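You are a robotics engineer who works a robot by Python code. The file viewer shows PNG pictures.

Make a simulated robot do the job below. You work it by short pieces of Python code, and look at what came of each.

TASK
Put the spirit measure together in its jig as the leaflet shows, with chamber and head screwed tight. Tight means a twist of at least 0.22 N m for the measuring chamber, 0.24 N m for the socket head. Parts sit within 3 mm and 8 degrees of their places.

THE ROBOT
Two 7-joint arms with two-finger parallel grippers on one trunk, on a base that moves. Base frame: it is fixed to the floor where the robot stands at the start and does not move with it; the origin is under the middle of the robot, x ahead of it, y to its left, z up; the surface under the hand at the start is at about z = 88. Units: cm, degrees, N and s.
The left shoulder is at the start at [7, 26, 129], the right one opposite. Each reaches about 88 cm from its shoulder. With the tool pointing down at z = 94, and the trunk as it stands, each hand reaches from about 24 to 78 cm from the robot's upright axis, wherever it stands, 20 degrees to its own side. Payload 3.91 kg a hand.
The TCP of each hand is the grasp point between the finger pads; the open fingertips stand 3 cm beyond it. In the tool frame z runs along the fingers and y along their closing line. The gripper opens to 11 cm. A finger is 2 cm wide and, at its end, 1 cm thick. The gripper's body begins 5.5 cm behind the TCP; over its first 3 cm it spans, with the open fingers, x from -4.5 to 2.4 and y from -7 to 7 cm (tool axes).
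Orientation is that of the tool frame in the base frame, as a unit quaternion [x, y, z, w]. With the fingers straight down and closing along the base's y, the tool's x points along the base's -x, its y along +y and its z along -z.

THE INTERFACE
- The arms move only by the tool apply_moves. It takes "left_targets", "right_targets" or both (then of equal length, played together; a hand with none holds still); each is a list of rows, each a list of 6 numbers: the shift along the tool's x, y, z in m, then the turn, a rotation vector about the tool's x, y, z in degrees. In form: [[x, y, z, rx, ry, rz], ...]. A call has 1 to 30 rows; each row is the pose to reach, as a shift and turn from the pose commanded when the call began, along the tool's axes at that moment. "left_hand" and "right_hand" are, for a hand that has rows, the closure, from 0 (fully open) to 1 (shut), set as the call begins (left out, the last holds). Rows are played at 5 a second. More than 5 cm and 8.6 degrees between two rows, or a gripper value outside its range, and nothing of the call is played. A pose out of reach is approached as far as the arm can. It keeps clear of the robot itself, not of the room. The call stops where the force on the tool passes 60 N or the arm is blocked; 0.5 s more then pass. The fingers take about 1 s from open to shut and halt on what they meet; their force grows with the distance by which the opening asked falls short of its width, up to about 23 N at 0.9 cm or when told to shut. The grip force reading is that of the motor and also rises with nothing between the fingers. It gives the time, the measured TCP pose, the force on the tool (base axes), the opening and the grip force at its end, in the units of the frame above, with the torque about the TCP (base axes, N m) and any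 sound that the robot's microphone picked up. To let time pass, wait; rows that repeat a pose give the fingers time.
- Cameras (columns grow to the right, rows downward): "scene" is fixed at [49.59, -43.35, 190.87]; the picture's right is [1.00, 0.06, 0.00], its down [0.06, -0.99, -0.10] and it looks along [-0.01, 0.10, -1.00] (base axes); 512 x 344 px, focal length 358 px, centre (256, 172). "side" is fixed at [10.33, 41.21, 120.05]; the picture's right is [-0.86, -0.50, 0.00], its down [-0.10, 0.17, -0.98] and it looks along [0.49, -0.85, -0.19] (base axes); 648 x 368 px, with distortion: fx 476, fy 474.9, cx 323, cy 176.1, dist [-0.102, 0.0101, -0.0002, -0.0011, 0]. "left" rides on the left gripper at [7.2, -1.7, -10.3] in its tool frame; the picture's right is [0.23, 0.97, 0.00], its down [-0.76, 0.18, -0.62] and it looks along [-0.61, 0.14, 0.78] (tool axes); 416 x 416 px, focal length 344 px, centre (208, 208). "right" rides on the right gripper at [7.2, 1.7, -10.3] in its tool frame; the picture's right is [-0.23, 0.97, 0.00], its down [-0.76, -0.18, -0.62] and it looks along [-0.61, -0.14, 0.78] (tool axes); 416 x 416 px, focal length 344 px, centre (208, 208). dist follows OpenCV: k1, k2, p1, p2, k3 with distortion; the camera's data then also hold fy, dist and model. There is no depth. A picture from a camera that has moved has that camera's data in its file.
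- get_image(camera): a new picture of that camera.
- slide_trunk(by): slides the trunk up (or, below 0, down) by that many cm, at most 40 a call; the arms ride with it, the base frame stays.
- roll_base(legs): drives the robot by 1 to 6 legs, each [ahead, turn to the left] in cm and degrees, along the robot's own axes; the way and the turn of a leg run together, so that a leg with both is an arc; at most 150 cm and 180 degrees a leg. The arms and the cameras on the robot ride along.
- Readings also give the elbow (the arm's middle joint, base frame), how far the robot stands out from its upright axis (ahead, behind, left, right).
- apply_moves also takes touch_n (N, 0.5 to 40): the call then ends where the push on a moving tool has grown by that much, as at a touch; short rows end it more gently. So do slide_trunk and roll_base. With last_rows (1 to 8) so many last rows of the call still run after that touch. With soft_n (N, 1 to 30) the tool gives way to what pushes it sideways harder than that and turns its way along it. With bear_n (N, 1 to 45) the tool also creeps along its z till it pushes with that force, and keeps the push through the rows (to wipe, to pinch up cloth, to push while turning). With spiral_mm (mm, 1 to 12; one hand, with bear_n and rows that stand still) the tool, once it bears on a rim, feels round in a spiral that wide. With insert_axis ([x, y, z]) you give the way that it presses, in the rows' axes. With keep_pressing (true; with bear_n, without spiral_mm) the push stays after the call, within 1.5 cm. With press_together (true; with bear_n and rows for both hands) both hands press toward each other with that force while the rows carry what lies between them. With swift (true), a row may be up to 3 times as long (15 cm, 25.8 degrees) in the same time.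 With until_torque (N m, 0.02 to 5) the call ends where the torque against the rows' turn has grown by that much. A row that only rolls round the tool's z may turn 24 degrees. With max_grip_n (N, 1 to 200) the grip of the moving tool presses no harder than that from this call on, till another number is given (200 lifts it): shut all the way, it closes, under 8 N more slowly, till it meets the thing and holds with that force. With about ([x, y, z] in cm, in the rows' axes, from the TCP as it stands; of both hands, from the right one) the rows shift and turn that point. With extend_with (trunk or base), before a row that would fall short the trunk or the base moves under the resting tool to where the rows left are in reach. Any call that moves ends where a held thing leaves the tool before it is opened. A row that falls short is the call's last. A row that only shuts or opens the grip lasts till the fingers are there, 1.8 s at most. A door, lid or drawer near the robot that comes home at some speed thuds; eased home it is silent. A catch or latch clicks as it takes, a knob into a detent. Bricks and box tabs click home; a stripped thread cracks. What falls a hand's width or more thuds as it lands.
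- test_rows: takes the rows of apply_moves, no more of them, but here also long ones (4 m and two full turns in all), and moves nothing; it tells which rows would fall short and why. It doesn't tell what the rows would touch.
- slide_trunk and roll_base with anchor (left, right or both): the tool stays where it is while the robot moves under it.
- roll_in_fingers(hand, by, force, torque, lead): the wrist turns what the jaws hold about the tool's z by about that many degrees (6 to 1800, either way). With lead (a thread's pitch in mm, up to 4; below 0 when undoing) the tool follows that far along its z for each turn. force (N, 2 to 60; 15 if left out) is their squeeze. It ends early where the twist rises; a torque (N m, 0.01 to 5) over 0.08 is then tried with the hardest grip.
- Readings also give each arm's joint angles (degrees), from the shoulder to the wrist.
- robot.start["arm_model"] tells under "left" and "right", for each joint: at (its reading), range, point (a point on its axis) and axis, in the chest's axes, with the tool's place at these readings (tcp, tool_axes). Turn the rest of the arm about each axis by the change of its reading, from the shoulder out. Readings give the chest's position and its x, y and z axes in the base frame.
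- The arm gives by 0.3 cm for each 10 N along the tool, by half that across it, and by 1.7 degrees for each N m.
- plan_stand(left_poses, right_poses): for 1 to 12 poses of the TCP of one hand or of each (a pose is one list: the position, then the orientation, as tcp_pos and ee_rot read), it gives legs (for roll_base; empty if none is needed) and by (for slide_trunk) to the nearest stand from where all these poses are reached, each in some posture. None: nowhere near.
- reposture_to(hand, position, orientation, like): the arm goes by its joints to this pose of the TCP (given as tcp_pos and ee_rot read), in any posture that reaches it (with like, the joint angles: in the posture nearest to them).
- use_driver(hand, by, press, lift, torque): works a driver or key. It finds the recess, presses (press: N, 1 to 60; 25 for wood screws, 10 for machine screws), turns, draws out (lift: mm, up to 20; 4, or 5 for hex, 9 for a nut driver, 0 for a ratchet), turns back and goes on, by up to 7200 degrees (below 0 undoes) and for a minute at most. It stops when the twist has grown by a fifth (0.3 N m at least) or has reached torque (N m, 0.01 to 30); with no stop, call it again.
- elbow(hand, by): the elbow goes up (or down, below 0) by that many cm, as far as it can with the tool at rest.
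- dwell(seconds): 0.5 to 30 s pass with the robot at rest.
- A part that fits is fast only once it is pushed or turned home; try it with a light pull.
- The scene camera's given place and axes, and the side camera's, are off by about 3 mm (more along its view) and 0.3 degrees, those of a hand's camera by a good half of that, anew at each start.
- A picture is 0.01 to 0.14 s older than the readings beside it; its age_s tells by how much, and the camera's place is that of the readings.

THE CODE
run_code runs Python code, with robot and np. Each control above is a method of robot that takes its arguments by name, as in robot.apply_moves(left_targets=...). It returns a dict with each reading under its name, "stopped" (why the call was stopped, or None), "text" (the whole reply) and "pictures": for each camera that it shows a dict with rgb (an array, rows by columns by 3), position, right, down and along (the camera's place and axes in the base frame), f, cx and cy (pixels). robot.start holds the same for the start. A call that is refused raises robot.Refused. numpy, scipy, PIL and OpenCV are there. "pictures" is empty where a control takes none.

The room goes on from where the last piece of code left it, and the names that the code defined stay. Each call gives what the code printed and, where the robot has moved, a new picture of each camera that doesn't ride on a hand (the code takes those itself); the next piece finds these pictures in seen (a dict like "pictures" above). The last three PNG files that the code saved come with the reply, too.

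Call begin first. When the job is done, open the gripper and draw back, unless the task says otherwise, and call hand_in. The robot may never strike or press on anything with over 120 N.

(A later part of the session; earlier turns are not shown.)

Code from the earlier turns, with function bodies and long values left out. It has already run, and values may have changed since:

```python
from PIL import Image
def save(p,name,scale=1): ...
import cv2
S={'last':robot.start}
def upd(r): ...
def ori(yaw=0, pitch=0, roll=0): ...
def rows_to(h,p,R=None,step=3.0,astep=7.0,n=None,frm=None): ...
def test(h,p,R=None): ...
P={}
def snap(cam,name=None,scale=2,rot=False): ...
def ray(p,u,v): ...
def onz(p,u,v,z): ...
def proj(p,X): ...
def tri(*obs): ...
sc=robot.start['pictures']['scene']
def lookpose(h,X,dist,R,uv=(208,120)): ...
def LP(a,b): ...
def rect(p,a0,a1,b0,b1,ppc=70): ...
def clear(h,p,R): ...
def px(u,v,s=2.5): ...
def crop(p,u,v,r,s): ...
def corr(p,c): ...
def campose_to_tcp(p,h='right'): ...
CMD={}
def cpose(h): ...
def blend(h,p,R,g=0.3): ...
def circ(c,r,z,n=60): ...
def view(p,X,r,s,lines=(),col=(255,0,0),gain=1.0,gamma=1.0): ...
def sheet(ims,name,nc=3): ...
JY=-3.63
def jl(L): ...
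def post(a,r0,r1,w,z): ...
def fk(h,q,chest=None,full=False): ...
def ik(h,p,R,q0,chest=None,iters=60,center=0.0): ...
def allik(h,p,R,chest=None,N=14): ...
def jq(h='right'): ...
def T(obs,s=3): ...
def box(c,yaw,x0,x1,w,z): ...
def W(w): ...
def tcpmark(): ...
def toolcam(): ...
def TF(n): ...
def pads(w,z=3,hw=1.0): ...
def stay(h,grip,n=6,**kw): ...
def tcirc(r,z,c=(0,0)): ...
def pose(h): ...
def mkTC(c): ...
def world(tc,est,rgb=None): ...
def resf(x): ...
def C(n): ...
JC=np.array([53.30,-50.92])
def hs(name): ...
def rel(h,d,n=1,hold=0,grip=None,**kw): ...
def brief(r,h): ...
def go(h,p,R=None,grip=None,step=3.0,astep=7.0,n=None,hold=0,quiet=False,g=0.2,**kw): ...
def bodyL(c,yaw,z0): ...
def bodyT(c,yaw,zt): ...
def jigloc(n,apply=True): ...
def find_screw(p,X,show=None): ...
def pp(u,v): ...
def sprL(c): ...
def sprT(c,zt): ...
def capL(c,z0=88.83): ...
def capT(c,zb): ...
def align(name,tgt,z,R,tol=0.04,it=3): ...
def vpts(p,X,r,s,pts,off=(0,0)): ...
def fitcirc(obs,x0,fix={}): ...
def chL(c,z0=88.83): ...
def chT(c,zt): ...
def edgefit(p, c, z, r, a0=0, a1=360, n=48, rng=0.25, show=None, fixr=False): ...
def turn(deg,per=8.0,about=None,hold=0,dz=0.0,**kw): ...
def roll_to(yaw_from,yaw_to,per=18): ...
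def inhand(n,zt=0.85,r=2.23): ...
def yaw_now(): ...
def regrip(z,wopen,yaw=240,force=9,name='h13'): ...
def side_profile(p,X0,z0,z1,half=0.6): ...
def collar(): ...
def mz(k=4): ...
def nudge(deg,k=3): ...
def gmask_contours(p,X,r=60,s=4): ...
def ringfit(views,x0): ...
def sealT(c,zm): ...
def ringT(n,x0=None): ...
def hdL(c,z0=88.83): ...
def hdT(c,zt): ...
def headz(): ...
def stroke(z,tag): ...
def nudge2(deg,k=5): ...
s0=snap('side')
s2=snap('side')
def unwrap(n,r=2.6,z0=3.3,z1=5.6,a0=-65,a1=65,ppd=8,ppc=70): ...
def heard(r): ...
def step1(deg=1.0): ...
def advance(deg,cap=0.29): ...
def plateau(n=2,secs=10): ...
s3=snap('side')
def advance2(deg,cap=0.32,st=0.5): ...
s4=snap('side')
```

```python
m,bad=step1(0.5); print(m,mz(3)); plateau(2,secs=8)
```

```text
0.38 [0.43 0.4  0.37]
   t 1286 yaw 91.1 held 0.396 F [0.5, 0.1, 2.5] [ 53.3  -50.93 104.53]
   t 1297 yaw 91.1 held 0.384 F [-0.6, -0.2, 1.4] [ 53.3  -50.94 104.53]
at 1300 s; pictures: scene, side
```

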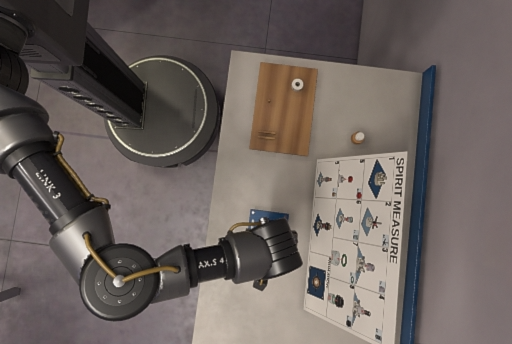

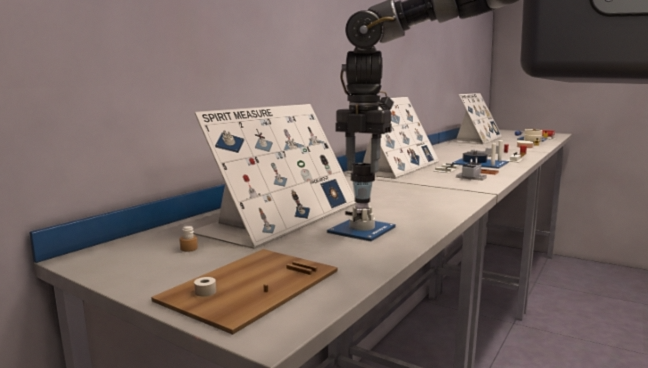

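```python
step1(-1.5); step1(-1.5); print(mz(3))
stay('right',W(6.8),n=5); CMD['right']=pose('right')
go('right',[*JC,111],ori(91),step=1.5,hold=2,quiet=True); hs('k19'); jigloc('k19')
go('right',[*JC,111],ori(190),hold=2,quiet=True,astep=8); hs('k20'); jigloc('k20')
for z in(102.6,102.7,102.8,102.9,103.0): print(z,[edgefit(C(n),JC,z,2.28,rng=0.2)[0] for n in('k19','k20')])
sheet([view(C(n),[*JC,101],80,4.5,[circ(JC,2.28,102.8)],gamma=0.7) for n in('k19','k20')],'a.png',2)
CK=onz(sc,358,138,90.3); print(CK)
for bx in(7,9,11):
  for cz in(128,134,139):
    out=[]
    for p,y in(([77.4,-22.2,94.5],270),([77.4,-22.2,104],270),([53.3,-51,112],235)):
        q,err,mg=ik('right',np.array(p,float),ori(y),[85,20,-110,60,-60,10,-120],np.array([bx,0,cz]),100,0.25); out.append((np.round(q).astype(int).tolist(),round(err,1)))
    print(bx,cz,out)
```

```text
[0.07 0.06 0.05]
right t=1304.0 p [ 53.3  -50.84 104.44] ypr [93.1  0.2 -0.1] F [-0.2, -0.5, 0.6] M [-0.01, 0.02, 0.0] w 6.78 gf 0.1
  jigloc k19 ['B'] est [ 53.31 -50.9  110.91] -> [ 53.26 -50.93 110.9 ] drot [-0.02  0.03  0.01] res 0.09
  jigloc k20 ['B'] est [ 53.41 -50.95 110.9 ] -> [ 53.39 -50.98 110.9 ] drot [-0.02  0.01  0.01] res 0.08
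102.6 [array([ 53.284, -50.899,   2.388]), array([ 53.194, -50.898,   2.323])]
102.7 [array([ 53.306, -50.909,   2.395]), array([ 53.233, -50.9  ,   2.312])]
102.8 [array([ 53.286, -50.904,   2.354]), array([ 53.273, -50.902,   2.295])]
102.9 [array([ 53.282, -50.926,   2.329]), array([ 53.316, -50.906,   2.281])]
103.0 [array([ 53.289, -50.938,   2.293]), array([ 53.354, -50.904,   2.27 ])]
[ 77.359 -22.235  90.3  ]
7 128 [([91, 0, -145, 32, -54, 45, -133], np.float64(0.0)), ([102, 1, -144, 39, -60, 48, -135], np.float64(0.0)), ([131, 61, -130, 99, -84, 18, -113], np.float64(0.1))]
7 134 [([83, -3, -147, 22, -46, 50, -129], np.float64(4.1)), ([95, 1, -143, 35, -58, 45, -135], np.float64(0.0)), ([119, 64, -123, 100, -81, 11, -113], np.float64(0.0))]
7 139 [([77, -4, -147, 17, -31, 56, -116], np.float64(11.8)), ([89, -1, -147, 30, -52, 46, -132], np.float64(0.0)), ([108, 66, -117, 98, -78, 6, -113], np.float64(0.0))]
9 128 [([92, 5, -131, 41, -63, 31, -138], np.float64(0.0)), ([104, 6, -133, 48, -66, 37, -135], np.float64(0.0)), ([134, 64, -132, 104, -84, 17, -111], np.float64(0.3))]
9 134 [([85, 2, -136, 32, -57, 34, -137], np.float64(0.0)), ([97, 6, -131, 44, -64, 32, -137], np.float64(0.0)), ([120, 67, -122, 104, -83, 10, -111], np.float64(0.0))]
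9 139 [([78, -2, -147, 23, -46, 43, -130], np.float64(0.7)), ([91, 5, -131, 39, -62, 31, -138], np.float64(0.0)), ([108, 68, -117, 103, -79, 4, -112], np.float64(0.0))]
11 128 [([93, 10, -124, 51, -65, 23, -135], np.float64(0.0)), ([105, 11, -127, 58, -68, 30, -132], np.float64(0.0)), ([138, 66, -135, 108, -84, 17, -109], np.float64(0.7))]
11 134 [([86, 8, -124, 43, -62, 22, -138], np.float64(0.0)), ([98, 11, -125, 55, -66, 25, -133], np.float64(0.0)), ([121, 70, -123, 108, -84, 9, -109], np.float64(0.1))]
11 139 [([80, 4, -130, 33, -57, 26, -139], np.float64(0.0)), ([92, 10, -124, 50, -64, 22, -136], np.float64(0.0)), ([108, 71, -116, 107, -81, 3, -110], np.float64(0.0))]
at 1309 s; pictures: scene, side, a.png
```

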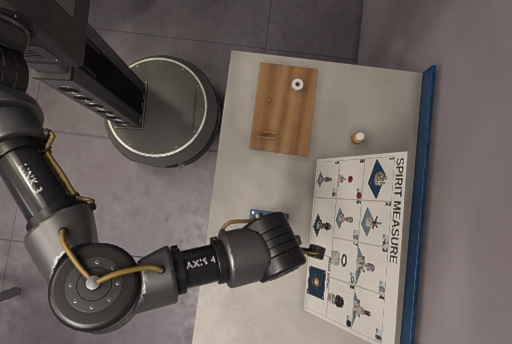

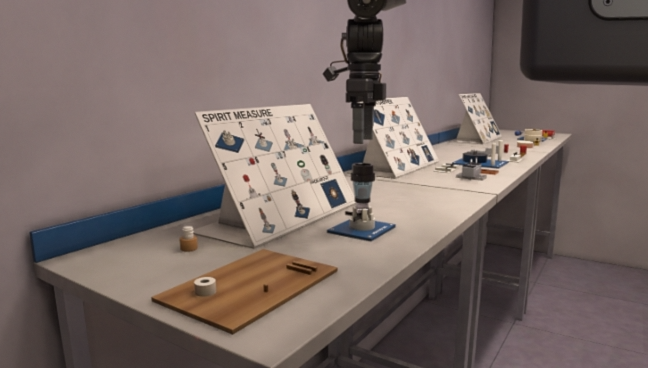

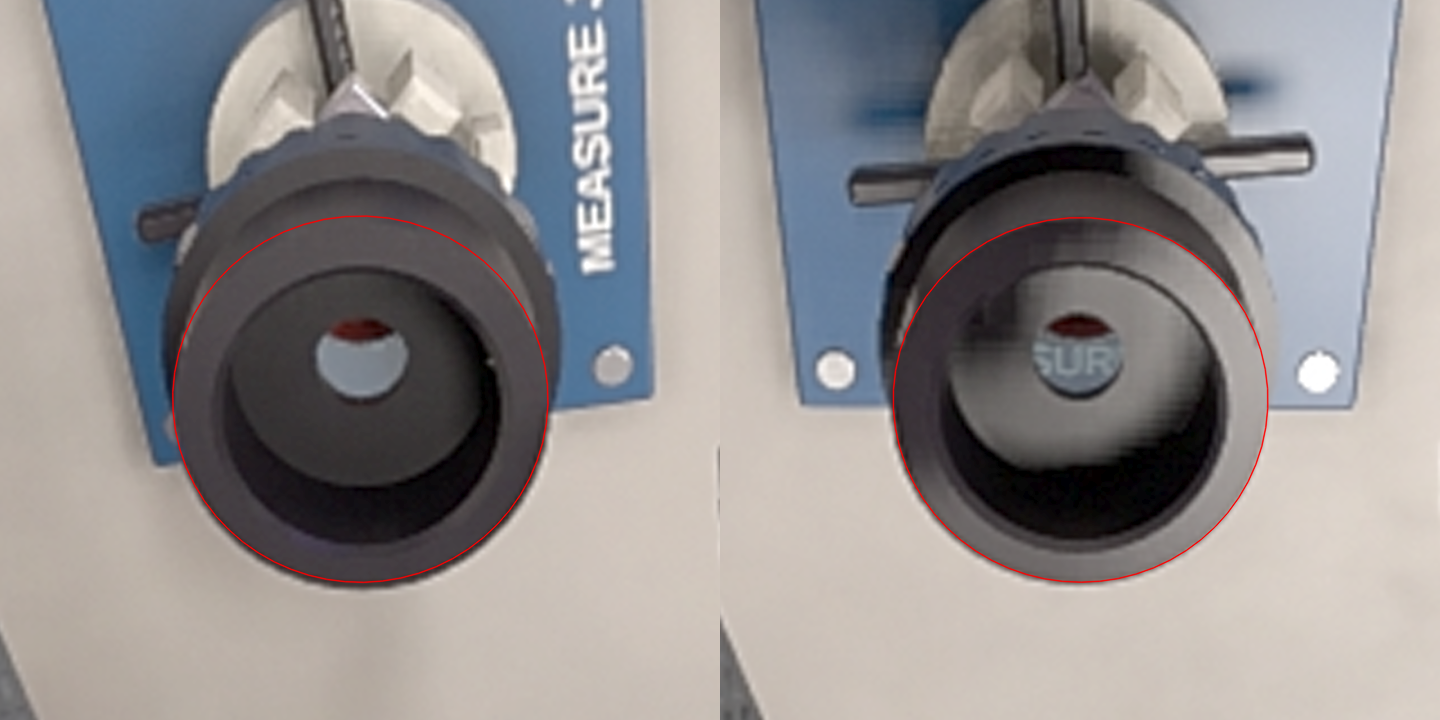

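```python
go('right',[53,-42,115],ori(210),quiet=True)
go('right',[52,-17,116],ori(270),hold=1); jq()
r=upd(robot.slide_trunk(by=-7)); CMD['right']=pose('right'); brief(r,'right')
r=upd(robot.roll_base(legs=[[10,0]])); CMD.clear(); brief(r,'right'); brief(r,'left'); print(r['robot x, y, heading'],r['chest position']); jq()
```

```text
right t=1312.9 p [ 51.97 -16.99 115.85] ypr [-90.    0.2  -0.3] F [1.0, -1.4, -0.8] M [0.03, -0.02, 0.0] w 6.78 gf 0.0
   q [110.8, 20.4, -117.1, 103.3, -66.9, 14.7, -99.0] chest z 138.76
right t=1314.3 p [ 51.93 -16.93 108.89] ypr [-90.    0.2  -0.2] F [-0.8, -0.5, 0.5] M [0.02, 0.0, 0.02] w 6.78 gf 0.0
right t=1316.1 p [ 62.4  -17.07 108.86] ypr [-90.    0.2  -0.4] F [-0.8, -0.2, 0.4] M [0.0, 0.0, -0.01] w 6.78 gf 0.0
left t=1316.1 p [ 60.46  29.92 126.45] ypr [29.9 -0.3 -0.1] F [1.4, 0.2, -0.1] M [0.0, 0.0, -0.01] w 10.98 gf 0.0
[10.0, 0.33, -0.2] [10.46, 0.11, 131.82]
   q [110.8, 20.4, -117.3, 103.2, -66.7, 14.7, -99.0] chest z 131.82
at 1316 s; pictures: scene, side
```

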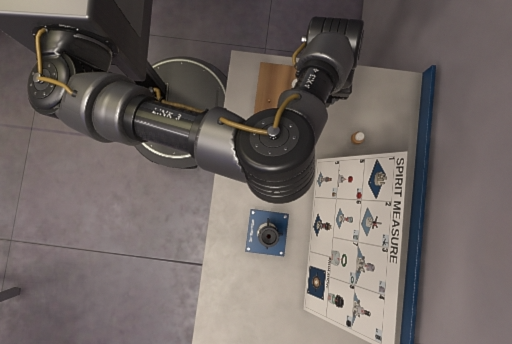

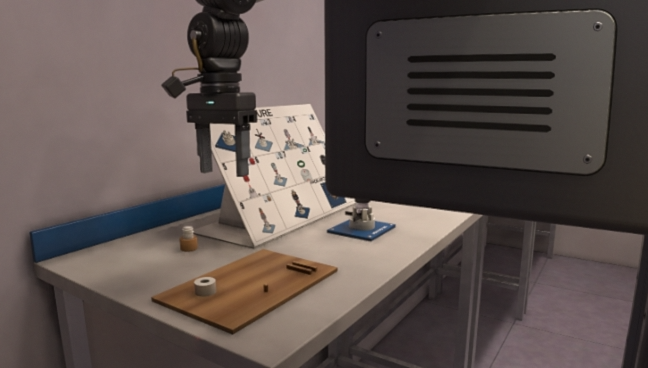

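```python
CK=np.array([77.4,-22.25])
go('right',[72,-15,104],ori(300),hold=2,grip=W(6)); jq(); hs('q0')
go('right',[77.4,-18.5,101],ori(270),hold=2,step=2,touch_n=4); jq(); hs('q1')
def ckL(c,z0=88.2): return [circ(c,1.6,z0),circ(c,1.6,z0+2.2),circ(c,1.0,z0+4.3)]
sdn=snap('side')
sheet([view(C(n),[*CK,90.3],58,4.5,ckL(CK)) for n in('q0','q1')]+[view(C('p2'),[*CK,90.3],29,9,ckL(CK))],'a.png',3)
```

```text
right t=1317.8 p [ 71.66 -15.   104.23] ypr [-60.   -0.3   0.2] F [0.3, -0.5, -0.9] M [0.01, 0.01, -0.02] w 5.98 gf 0.0
   q [104.8, 8.5, -127.4, 74.0, -59.2, 23.3, -143.1] chest z 131.82
right t=1321.2 p [ 77.16 -18.56 101.09] ypr [-90.   -0.2   0.2] F [0.6, -0.6, 0.3] M [0.05, -0.02, -0.01] w 5.98 gf 0.1
   q [97.0, 5.0, -129.1, 50.7, -62.5, 29.0, -129.5] chest z 131.82
at 1321 s; pictures: scene, side, a.png
```

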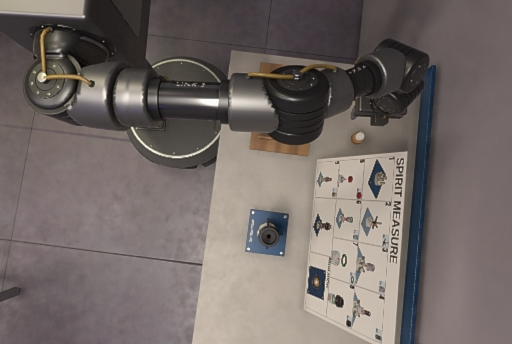

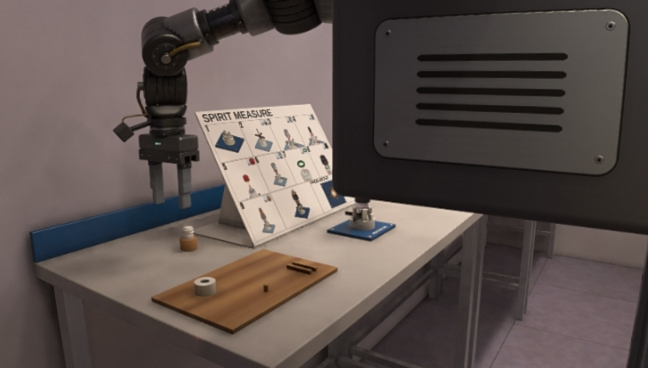

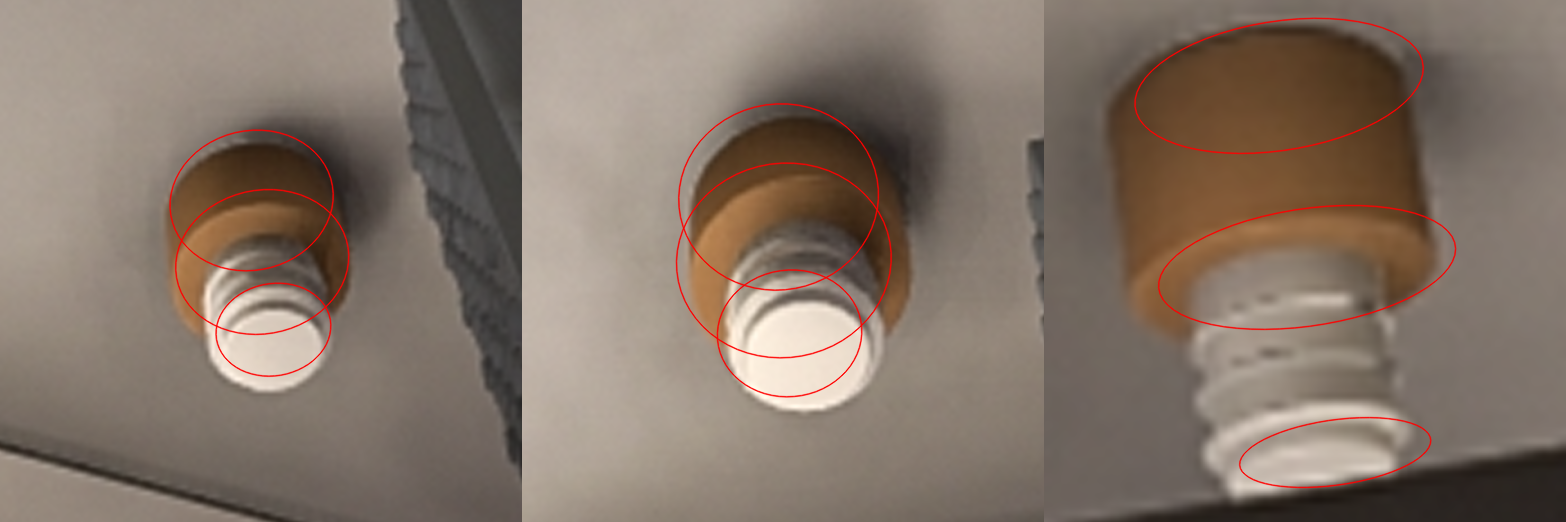

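```python
X=[*CK,90.3]
o=vpts(C('q0'),X,58,4.5,[(168,215),(190,168),(250,143),(310,160),(336,200)])+vpts(C('q1'),X,58,4.5,[(690,205),(720,148),(795,117),(865,145),(897,200)],(522,0))+vpts(C('p2'),X,29,9,[(1112,110),(1170,58),(1280,27),(1370,45),(1400,80)],(1044,0))
print('base',fitcirc(o,[77.6,-22.5,88.2,1.6]))
o=vpts(C('q0'),X,58,4.5,[(175,275),(200,228),(265,202),(325,222),(350,270),(195,330)])+vpts(C('q1'),X,58,4.5,[(690,280),(725,207),(800,174),(880,205),(910,275)],(522,0))+vpts(C('p2'),X,29,9,[(1130,295),(1200,243),(1320,215),(1410,228),(1436,262)],(1044,0))
print('shoulder',fitcirc(o,[77.6,-22.5,90.4,1.6]))
print('top',tri(*(vpts(C('q0'),X,58,4.5,[(273,350)])+vpts(C('q1'),X,58,4.5,[(806,356)],(522,0))+vpts(C('p2'),X,29,9,[(1316,490)],(1044,0)))))
```

```text
base (array([ 77.547, -22.525,  88.251,   1.644]), np.float64(0.073))
shoulder (array([ 77.55 , -22.523,  90.454,   1.653]), np.float64(0.081))
top (array([ 77.529, -22.48 ,  92.791]), [array([0.8, 0.4]), array([-0.8,  0.4]), array([ 0.1, -0.4])])
at 1321 s; pictures: none, as the robot has not moved
```

```python
CK=np.array([77.55,-22.52]); R=ori(270)
go('right',[77.55,-19,97.5],R,step=1.5,grip=W(4.4),touch_n=4,quiet=True)
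go('right',[*CK,97.5],R,step=0.8,hold=2,touch_n=3); jq()
hs('q2'); sc2=snap('scene')
def ckL(c,z0=88.23): return [circ(c,1.64,z0),circ(c,1.64,z0+2.22),circ(c,0.95,z0+4.57)]
sheet([view(C('q2'),[*CK,91],90,4,ckL(CK)),view(sc2,[78,-25,108],60,6,[np.array([LP(0,0),LP(0,30),LP(10,30)])],gamma=0.7)],'a.png',2)
```

```text
right t=1325.0 p [ 77.47 -22.41  97.44] ypr [-90.   -0.2   0.2] F [0.0, 0.0, 0.0] M [-0.01, -0.02, 0.0] w 4.38 gf 0.0
   q [93.0, 8.0, -129.1, 47.7, -61.1, 27.3, -134.3] chest z 131.71
at 1325 s; pictures: scene, side, a.png
```

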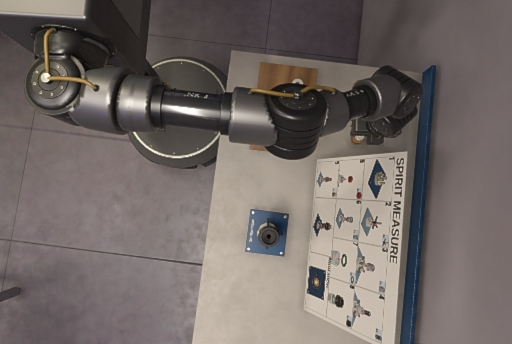

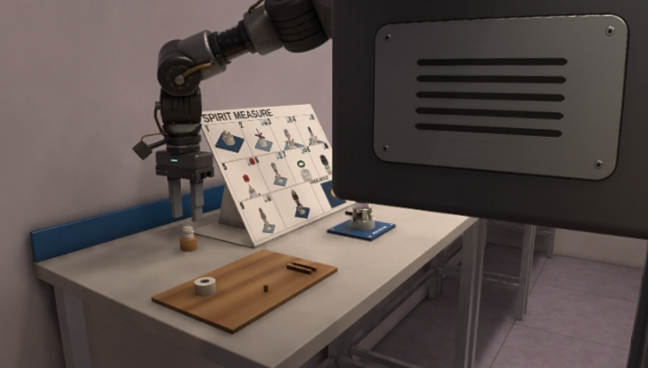

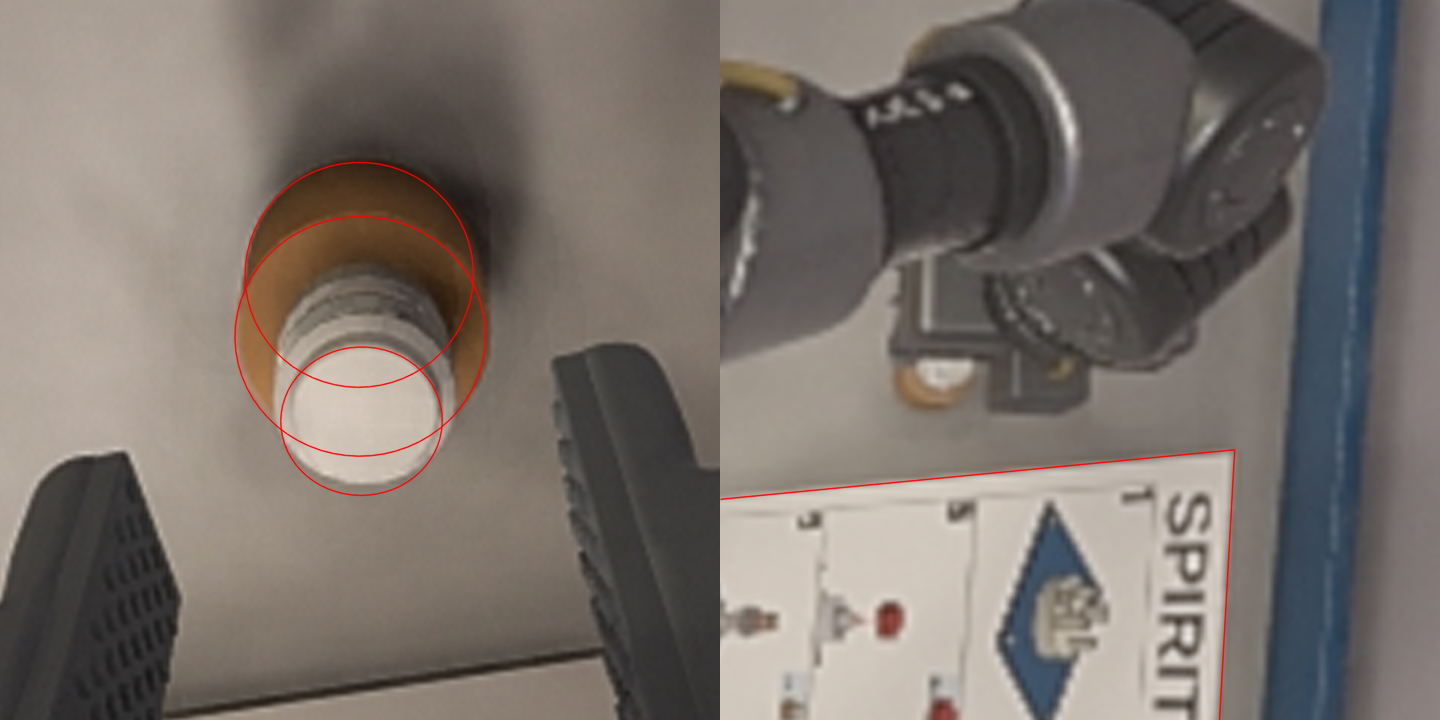

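```python
go('right',[CK[0]+0.04,CK[1]+0.04,93.85],R,step=0.7,hold=2,touch_n=3)
hs('q3')
stay('right',1.0,n=6,max_grip_n=22)
hs('q4'); zg=P['q4']['est'][0][2]; print(zg)
rel('right',[0,0.5,4],n=5,hold=1)
hs('q5')
def ckT(c,zb): return [tcirc(1.64,zb,c),tcirc(1.64,zb-2.22,c),tcirc(0.88,zb-4.4,c)]
print(edgefit(TF('q5'),(0,0),zg-88.23,1.64,a0=-60,a1=60,rng=0.25,fixr=True),edgefit(TF('q5'),(0,0),zg-90.45,1.64,a0=-50,a1=50,rng=0.2,fixr=True))
sheet([view(TF(n),[0,0,3],75,3.5,ckT((0,0),zg-88.23)) for n in('q3','q4','q5')],'a.png',3)
```

```text
right t=1327.0 p [ 77.57 -22.48  93.9 ] ypr [-90.   -0.2   0.2] F [0.6, -0.1, 0.5] M [-0.01, -0.01, -0.02] w 4.38 gf 0.1
right t=1328.8 p [ 77.61 -22.52  93.91] ypr [-89.9   0.4   0.2] F [0.3, 0.2, 1.1] M [0.02, -0.08, 0.0] w 1.89 gf 23.4
93.8947908892107
right t=1330.4 p [ 77.42 -21.85  97.8 ] ypr [-89.9   0.3   0.2] F [0.1, 0.0, -0.8] M [-0.01, 0.04, -0.01] w 1.89 gf 22.2
(array([-0.121, -0.047,  1.64 ]), 48, np.float64(0.009)) (array([-0.16 , -0.002,  1.64 ]), 37, np.float64(0.015))
at 1330 s; pictures: scene, side, a.png
```

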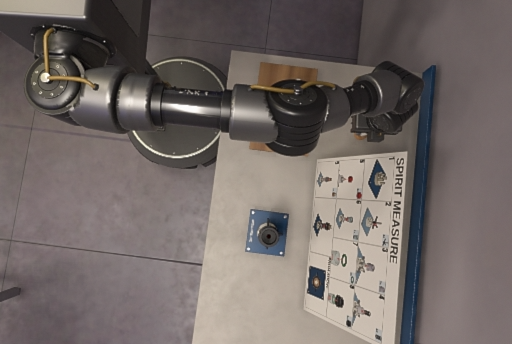

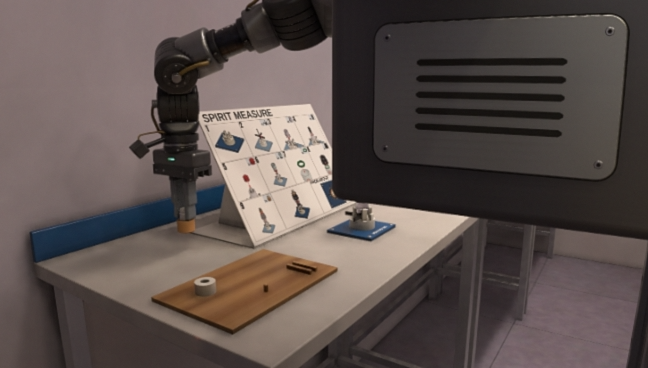

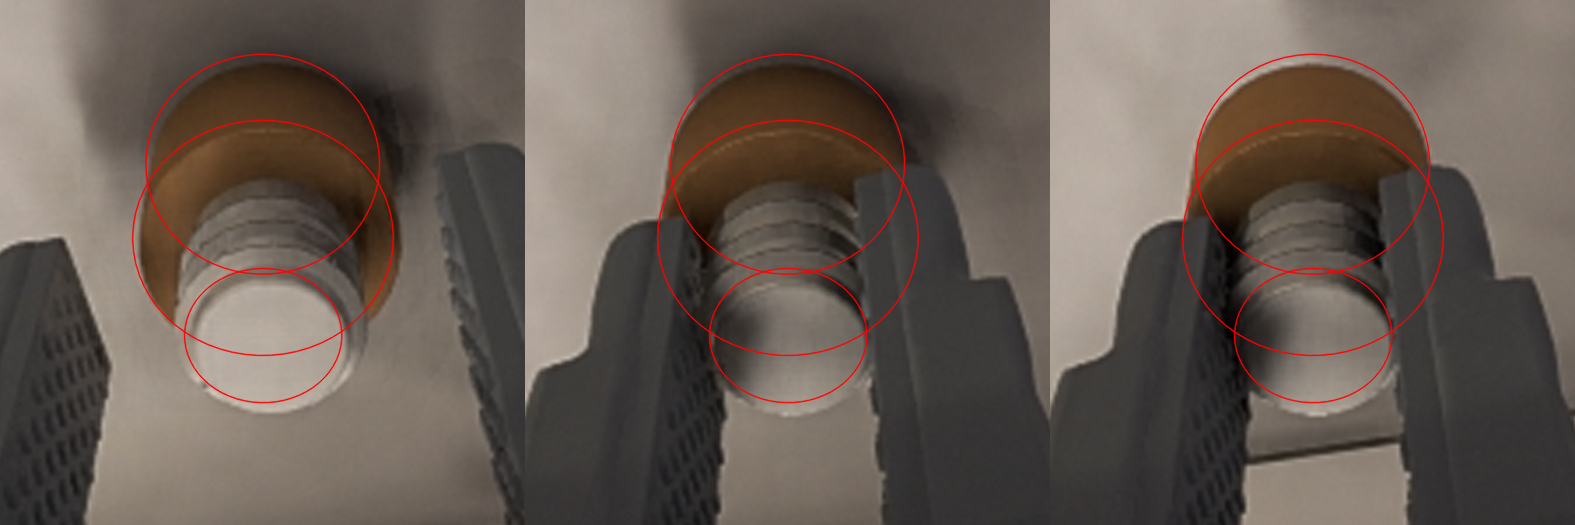

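```python
go('right',[76,-17,102],R,step=2,quiet=True)
go('right',[63,-18,107],ori(250),step=2.5,quiet=True)
r=upd(robot.roll_base(legs=[[-10,0]])); CMD.clear(); brief(r,'right'); print(r['robot x, y, heading'])
r=upd(robot.slide_trunk(by=10)); CMD.clear(); brief(r,'right'); print(r['chest position'])
OFF=np.array([-0.135,-0.025,0]); R=ori(145); tgt=np.r_[JC,0]-R.apply(OFF)
go('right',tgt+[0,0,114],R,step=2.5,astep=8,quiet=True)
go('right',tgt+[0,0,109.2],R,step=1.0,hold=3,touch_n=3); jq()
align('q6',tgt,109.2,R,tol=0.05,it=3)
print(edgefit(TF('q6'),(0,0),zg-88.23,1.64,a0=-60,a1=60,rng=0.25,fixr=True))
sdn=snap('side')
sheet([view(C('q6'),[*JC,103],120,3,[circ(JC,2.28,102.88),circ(JC,1.64,103.54)],gamma=0.8),view(sdn,[*JC,102],30,12)],'a.png',2)
```

```text
right t=1335.1 p [ 52.67 -18.12 107.23] ypr [-109.8   -0.     0.6] F [0.2, -0.9, -0.2] M [0.02, -0.04, -0.02] w 1.89 gf 22.9
[0.44, 0.12, -0.3]
right t=1336.9 p [ 53.04 -18.07 116.98] ypr [-109.8    0.1   -0.1] F [0.0, 0.2, 0.4] M [-0.01, -0.04, -0.01] w 1.89 gf 23.4
[0.24, -0.04, 141.69]
right t=1343.0 p [ 53.42 -50.89 109.24] ypr [145.1  -0.3  -0.3] F [0.2, -0.2, -0.3] M [0.05, -0.01, -0.01] w 1.89 gf 23.1
   q [98.2, 54.0, -120.0, 79.3, -67.5, 8.9, -29.4] chest z 142.04
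  jigloc q6 ['A', 'C'] est [ 53.51 -50.87 109.27] -> [ 53.55 -50.97 109.29] drot [-0.06 -0.03  0.01] res 0.21
   err [0.15 0.05]
  jigloc q6 ['A', 'C'] est [ 53.33 -50.97 109.29] -> [ 53.33 -51.03 109.29] drot [-0.04  0.   -0.02] res 0.13
   err [-0.06 -0.01]
  jigloc q6 ['A', 'C'] est [ 53.37 -51.08 109.24] -> [ 53.35 -51.09 109.26] drot [-0.01  0.01 -0.01] res 0.11
   err [-0.04 -0.08]
(array([-0.095, -0.052,  1.64 ]), 48, np.float64(0.008))
at 1345 s; pictures: scene, side, a.png
```

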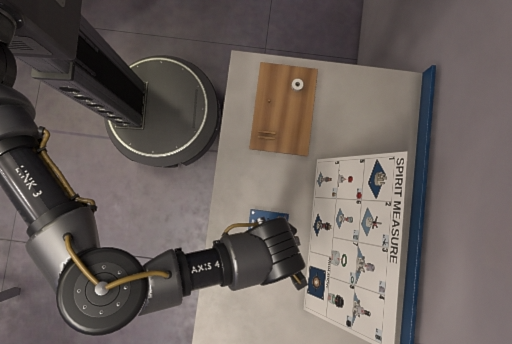

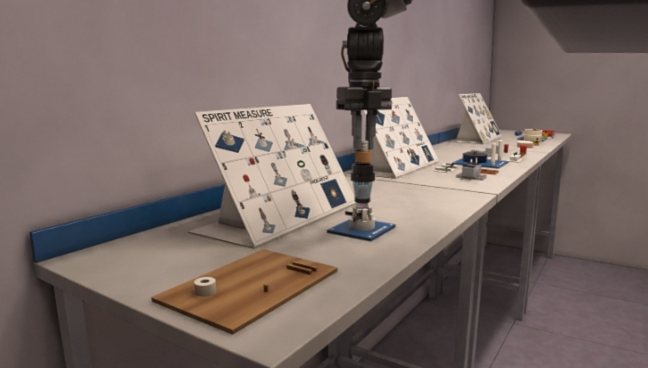

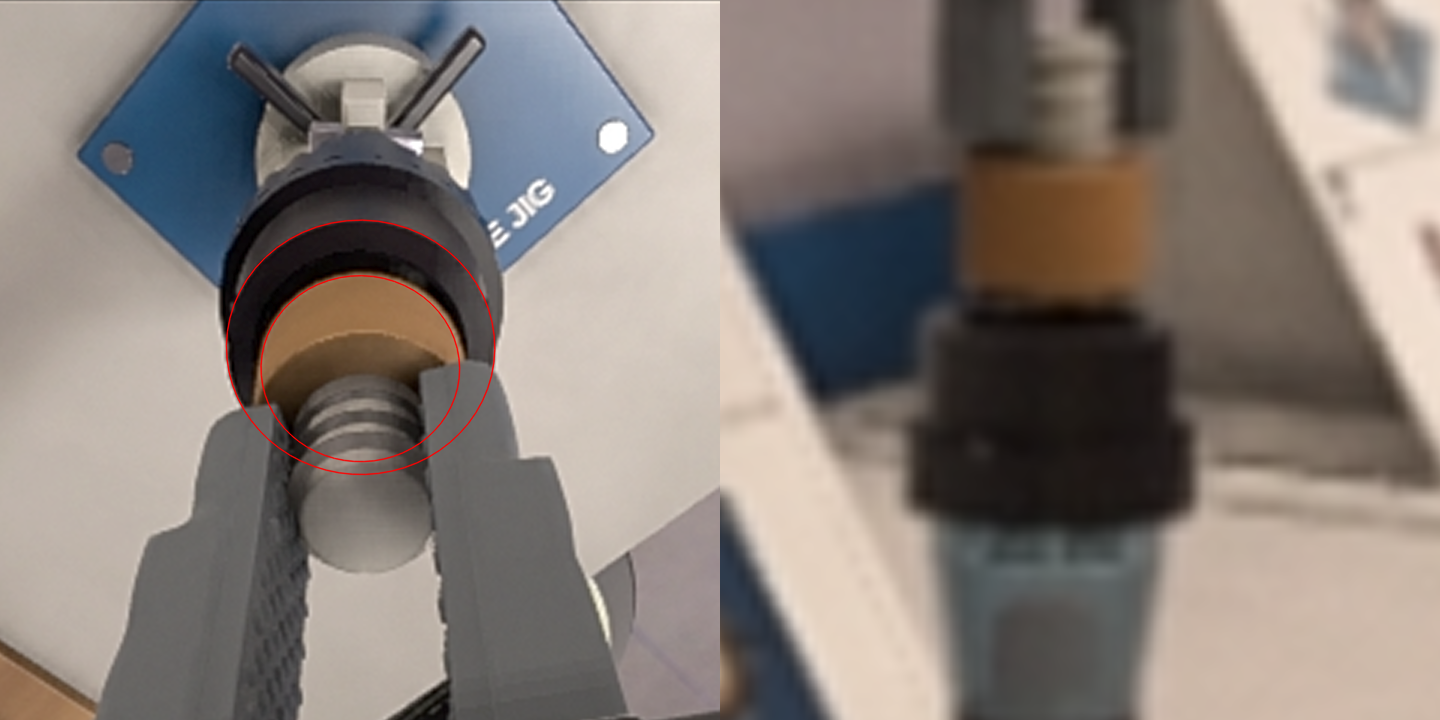

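```python
p=cpose('right')[0]+[0.03,0.08,0]
go('right',[p[0],p[1],108.9],R,n=2,hold=1,g=0,quiet=True)
r=go('right',[p[0],p[1],106.0],R,step=0.1,touch_n=4,g=0)
hs('q7'); jigloc('q7'); sdn=snap('side')
sheet([view(C('q7'),[*JC,103],120,3,[],gamma=0.8),view(sdn,[*JC,102],30,12)],'a.png',2)
```

```text
right t=1352.0 p [ 53.36 -51.05 106.77] ypr [145.1  -0.    0.1] F [-0.1, -0.2, 0.0] M [-0.06, 0.05, -0.01] w 1.91 gf 22.9
    heard: snap | stopped in row 26 (right hand): the force on the tool changed by as much as was asked; the commanded pose now lies on the row's line, as far along as the tool got
  jigloc q7 ['A', 'C'] est [ 53.29 -50.92 106.85] -> [ 53.35 -51.   106.8 ] drot [-0.04 -0.04  0.02] res 0.2
at 1352 s; pictures: scene, side, a.png
```

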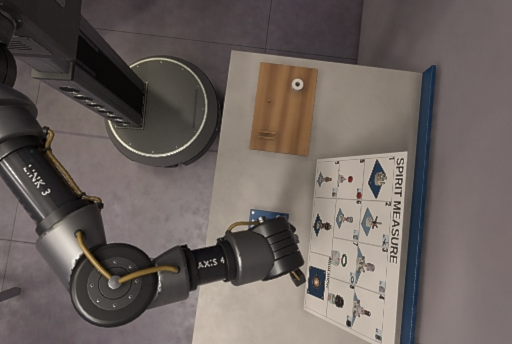

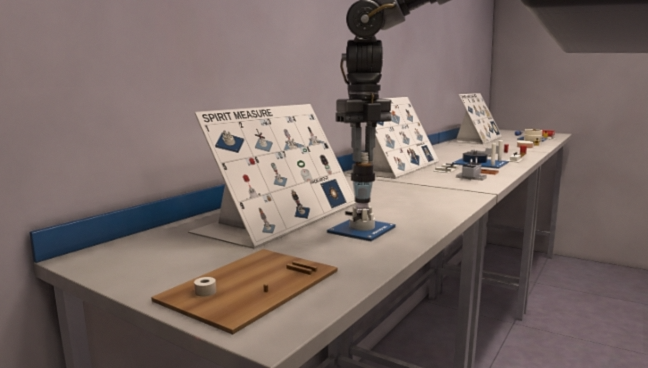

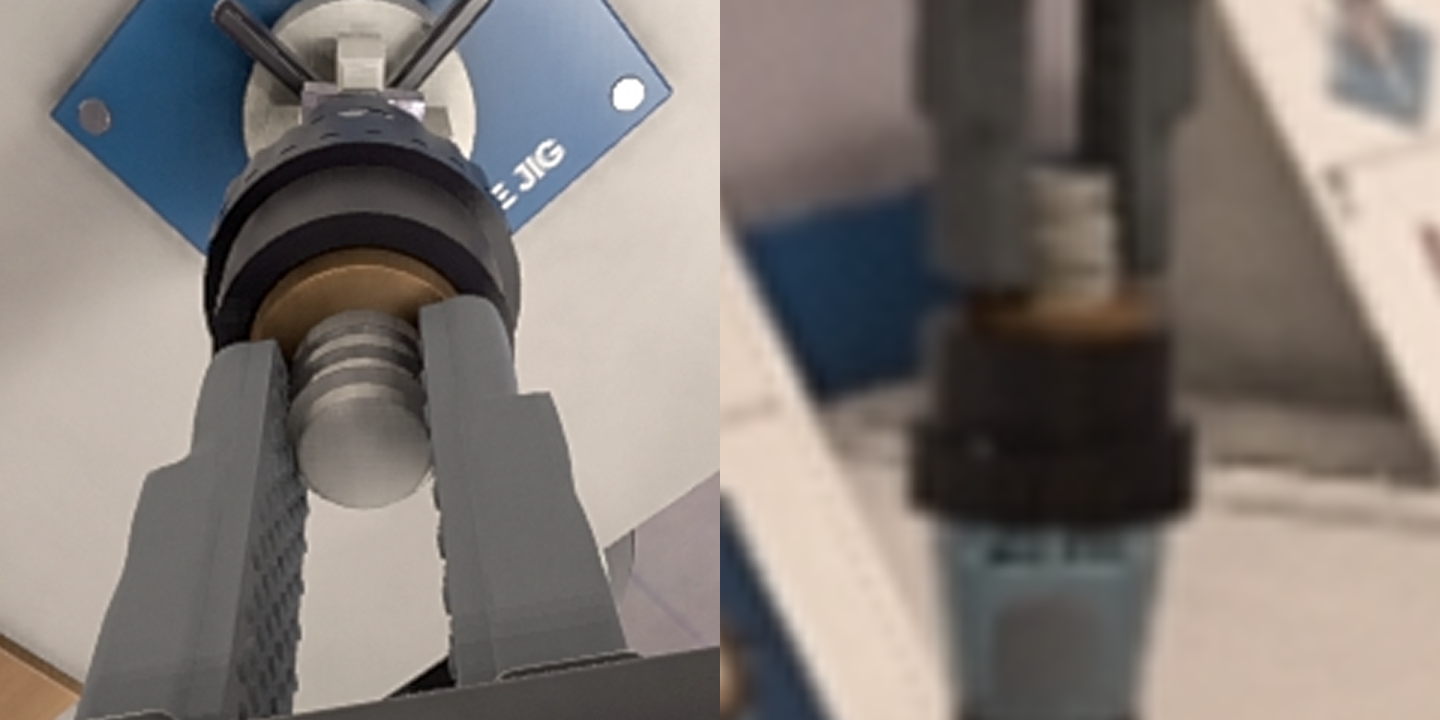

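```python
for i in range(3): r=rel('right',[0,0,-0.14],n=2,hold=4,g=0)
p=cpose('right')[0]; z0=pose('right')[0][2]; s1=snap('side')
go('right',[p[0],p[1],z0+0.28],R,n=6,hold=3,g=0); s2=snap('side')
go('right',[p[0],p[1],z0-0.2],R,n=5,hold=4,g=0); s3=snap('side')
sheet([view(s_,[*JC,98],45,6,[np.array([[*JC,92]])+np.outer([-6,6],s_['right'])]) for s_ in(s1,s2,s3)],'a.png',3)
```

```text
right t=1353.3 p [ 53.35 -51.03 106.76] ypr [145.1  -0.1   0.1] F [-0.2, -0.2, 2.2] M [-0.04, 0.07, 0.02] w 1.91 gf 22.8
right t=1354.6 p [ 53.34 -51.02 106.76] ypr [145.1  -0.1   0.1] F [-0.5, -1.1, 4.5] M [-0.11, 0.05, -0.01] w 1.91 gf 23.1
right t=1355.9 p [ 53.33 -50.98 106.77] ypr [145.1  -0.3   0. ] F [-0.6, -0.9, 8.4] M [-0.16, 0.08, -0.01] w 1.91 gf 22.9
right t=1357.8 p [ 53.32 -51.08 107.  ] ypr [145.1  -0.    0.1] F [0.0, 0.8, -1.3] M [0.05, 0.08, -0.02] w 1.91 gf 23.3
right t=1359.7 p [ 53.4  -50.86 106.81] ypr [145.1  -0.3   0.3] F [-0.4, -0.6, 5.6] M [-0.1, 0.05, 0.0] w 1.91 gf 22.9
at 1360 s; pictures: scene, side, a.png
```

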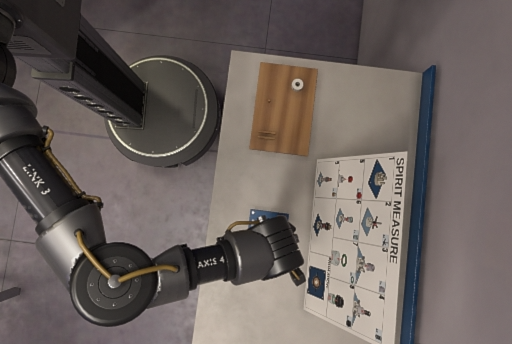

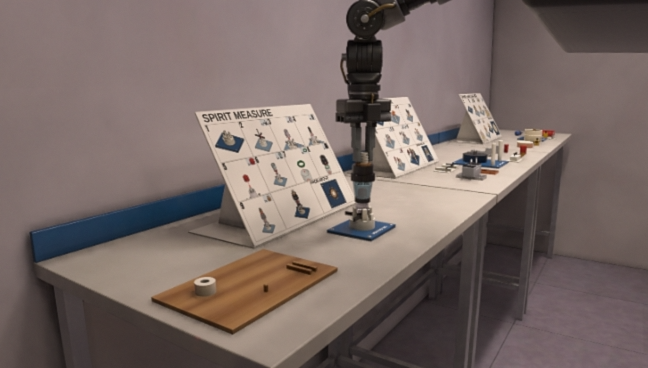

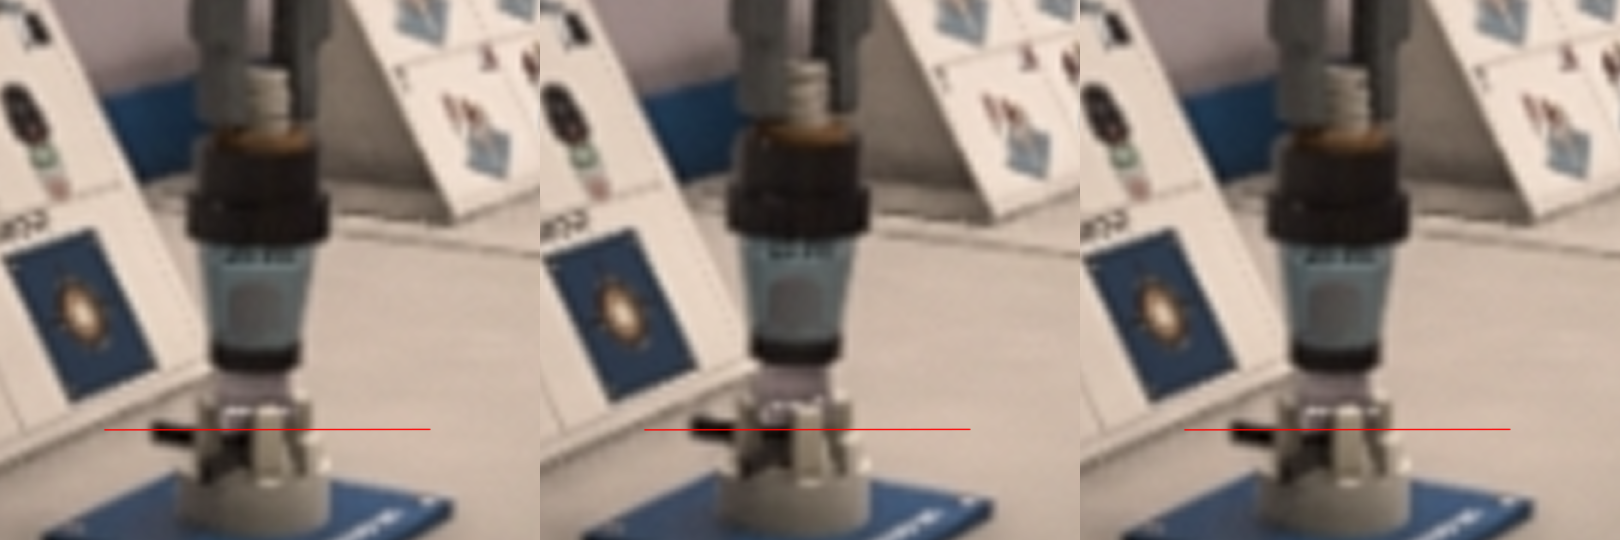

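```python
def topview(p,z,half=5.5,ppc=60,lines=(),gamma=0.8):
    a=np.arange(-half,half,1/ppc); U,V=np.meshgrid(a,a)
    X=jl(np.c_[-V.ravel(),-U.ravel(),np.full(U.size,z)]); uv=proj(p,X).astype(np.float32)
    im=cv2.remap(p['rgb'],uv[:,0].reshape(U.shape),uv[:,1].reshape(U.shape),cv2.INTER_CUBIC)
    im=np.clip(255*(im/255.)**gamma,0,255).astype(np.uint8); c=int(half*ppc)
    cv2.line(im,(0,c),(2*c,c),(255,0,0),1); cv2.line(im,(c,0),(c,2*c),(255,0,0),1)
    return im
hs('q8'); jigloc('q8')
sheet([topview(C(n),91.85,half=4.6,ppc=57) for n in('h22','k20','q8')],'a.png',3)
```

```text
jigloc q8 ['A', 'C'] est [ 53.36 -50.87 106.76] -> [ 53.35 -50.94 106.76] drot [-0.04  0.01 -0.01] res 0.09
at 1360 s; pictures: a.png
```

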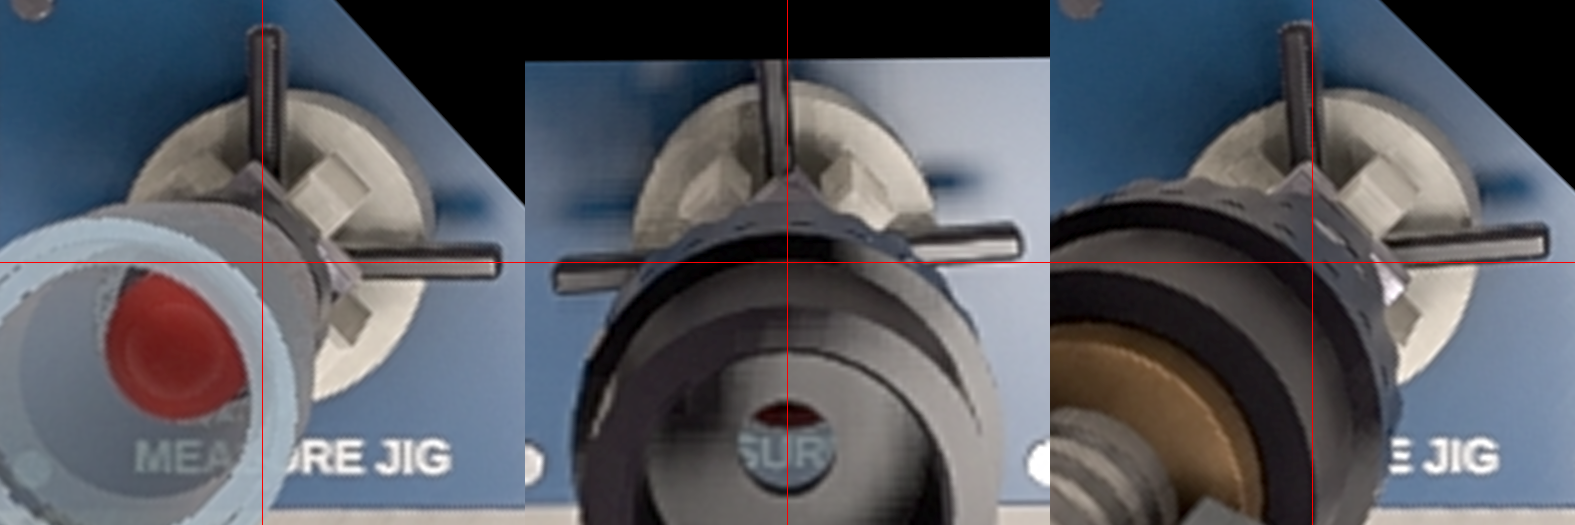

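```python
stay('right',W(4.0),n=5); CMD['right']=pose('right')
go('right',[*JC,113],ori(145),step=1.5,hold=1,quiet=True)
go('right',[46,-50,113],ori(10),astep=8,grip=W(9),quiet=True)
r=upd(robot.slide_trunk(by=-3)); CMD.clear()
R2=ori(6,32); t=lookpose('right',[*JC,92.5],27,R2,uv=(208,100)); print(t)
go('right',[42,-51,108],ori(6,20),quiet=True)
go('right',t,R2,hold=2,step=2); jq(); hs('f0'); jigloc('f0')
Lf=[box(JC,JY+45,-1.3,1.3,1.3,93.05),box(JC,JY+45,-1.3,1.3,1.3,92.35)]+[box(JC,a+JY,0.8,4.15,0.25,92.0) for a in(90,270)]
save(P['f0'],'b.png',2.5)
sheet([view(C('f0'),[*JC,92.5],64,6,Lf,gamma=0.8),topview(C('f0'),92.0,half=4.8,ppc=80)],'a.png',2)
```

```text
right t=1361.7 p [ 53.45 -50.91 106.78] ypr [145.1  -0.1   0.1] F [-0.8, -0.1, 0.3] M [0.0, -0.02, 0.0] w 4.01 gf 0.1
[ 43.487 -51.471 103.924]
right t=1370.4 p [ 43.49 -51.38 103.87] ypr [ 5.6 32.   0.3] F [-0.5, 0.1, -0.3] M [0.03, 0.0, 0.0] w 9.04 gf 0.1
   q [90.2, 87.2, -120.9, 116.1, -29.5, -21.2, 100.0] chest z 139.2
  jigloc f0 ['A'] est [ 43.5  -51.41 103.8 ] -> [ 43.51 -51.36 103.79] drot [ 0.02 -0.    0.01] res 0.08
at 1370 s; pictures: scene, side, b.png, a.png
```

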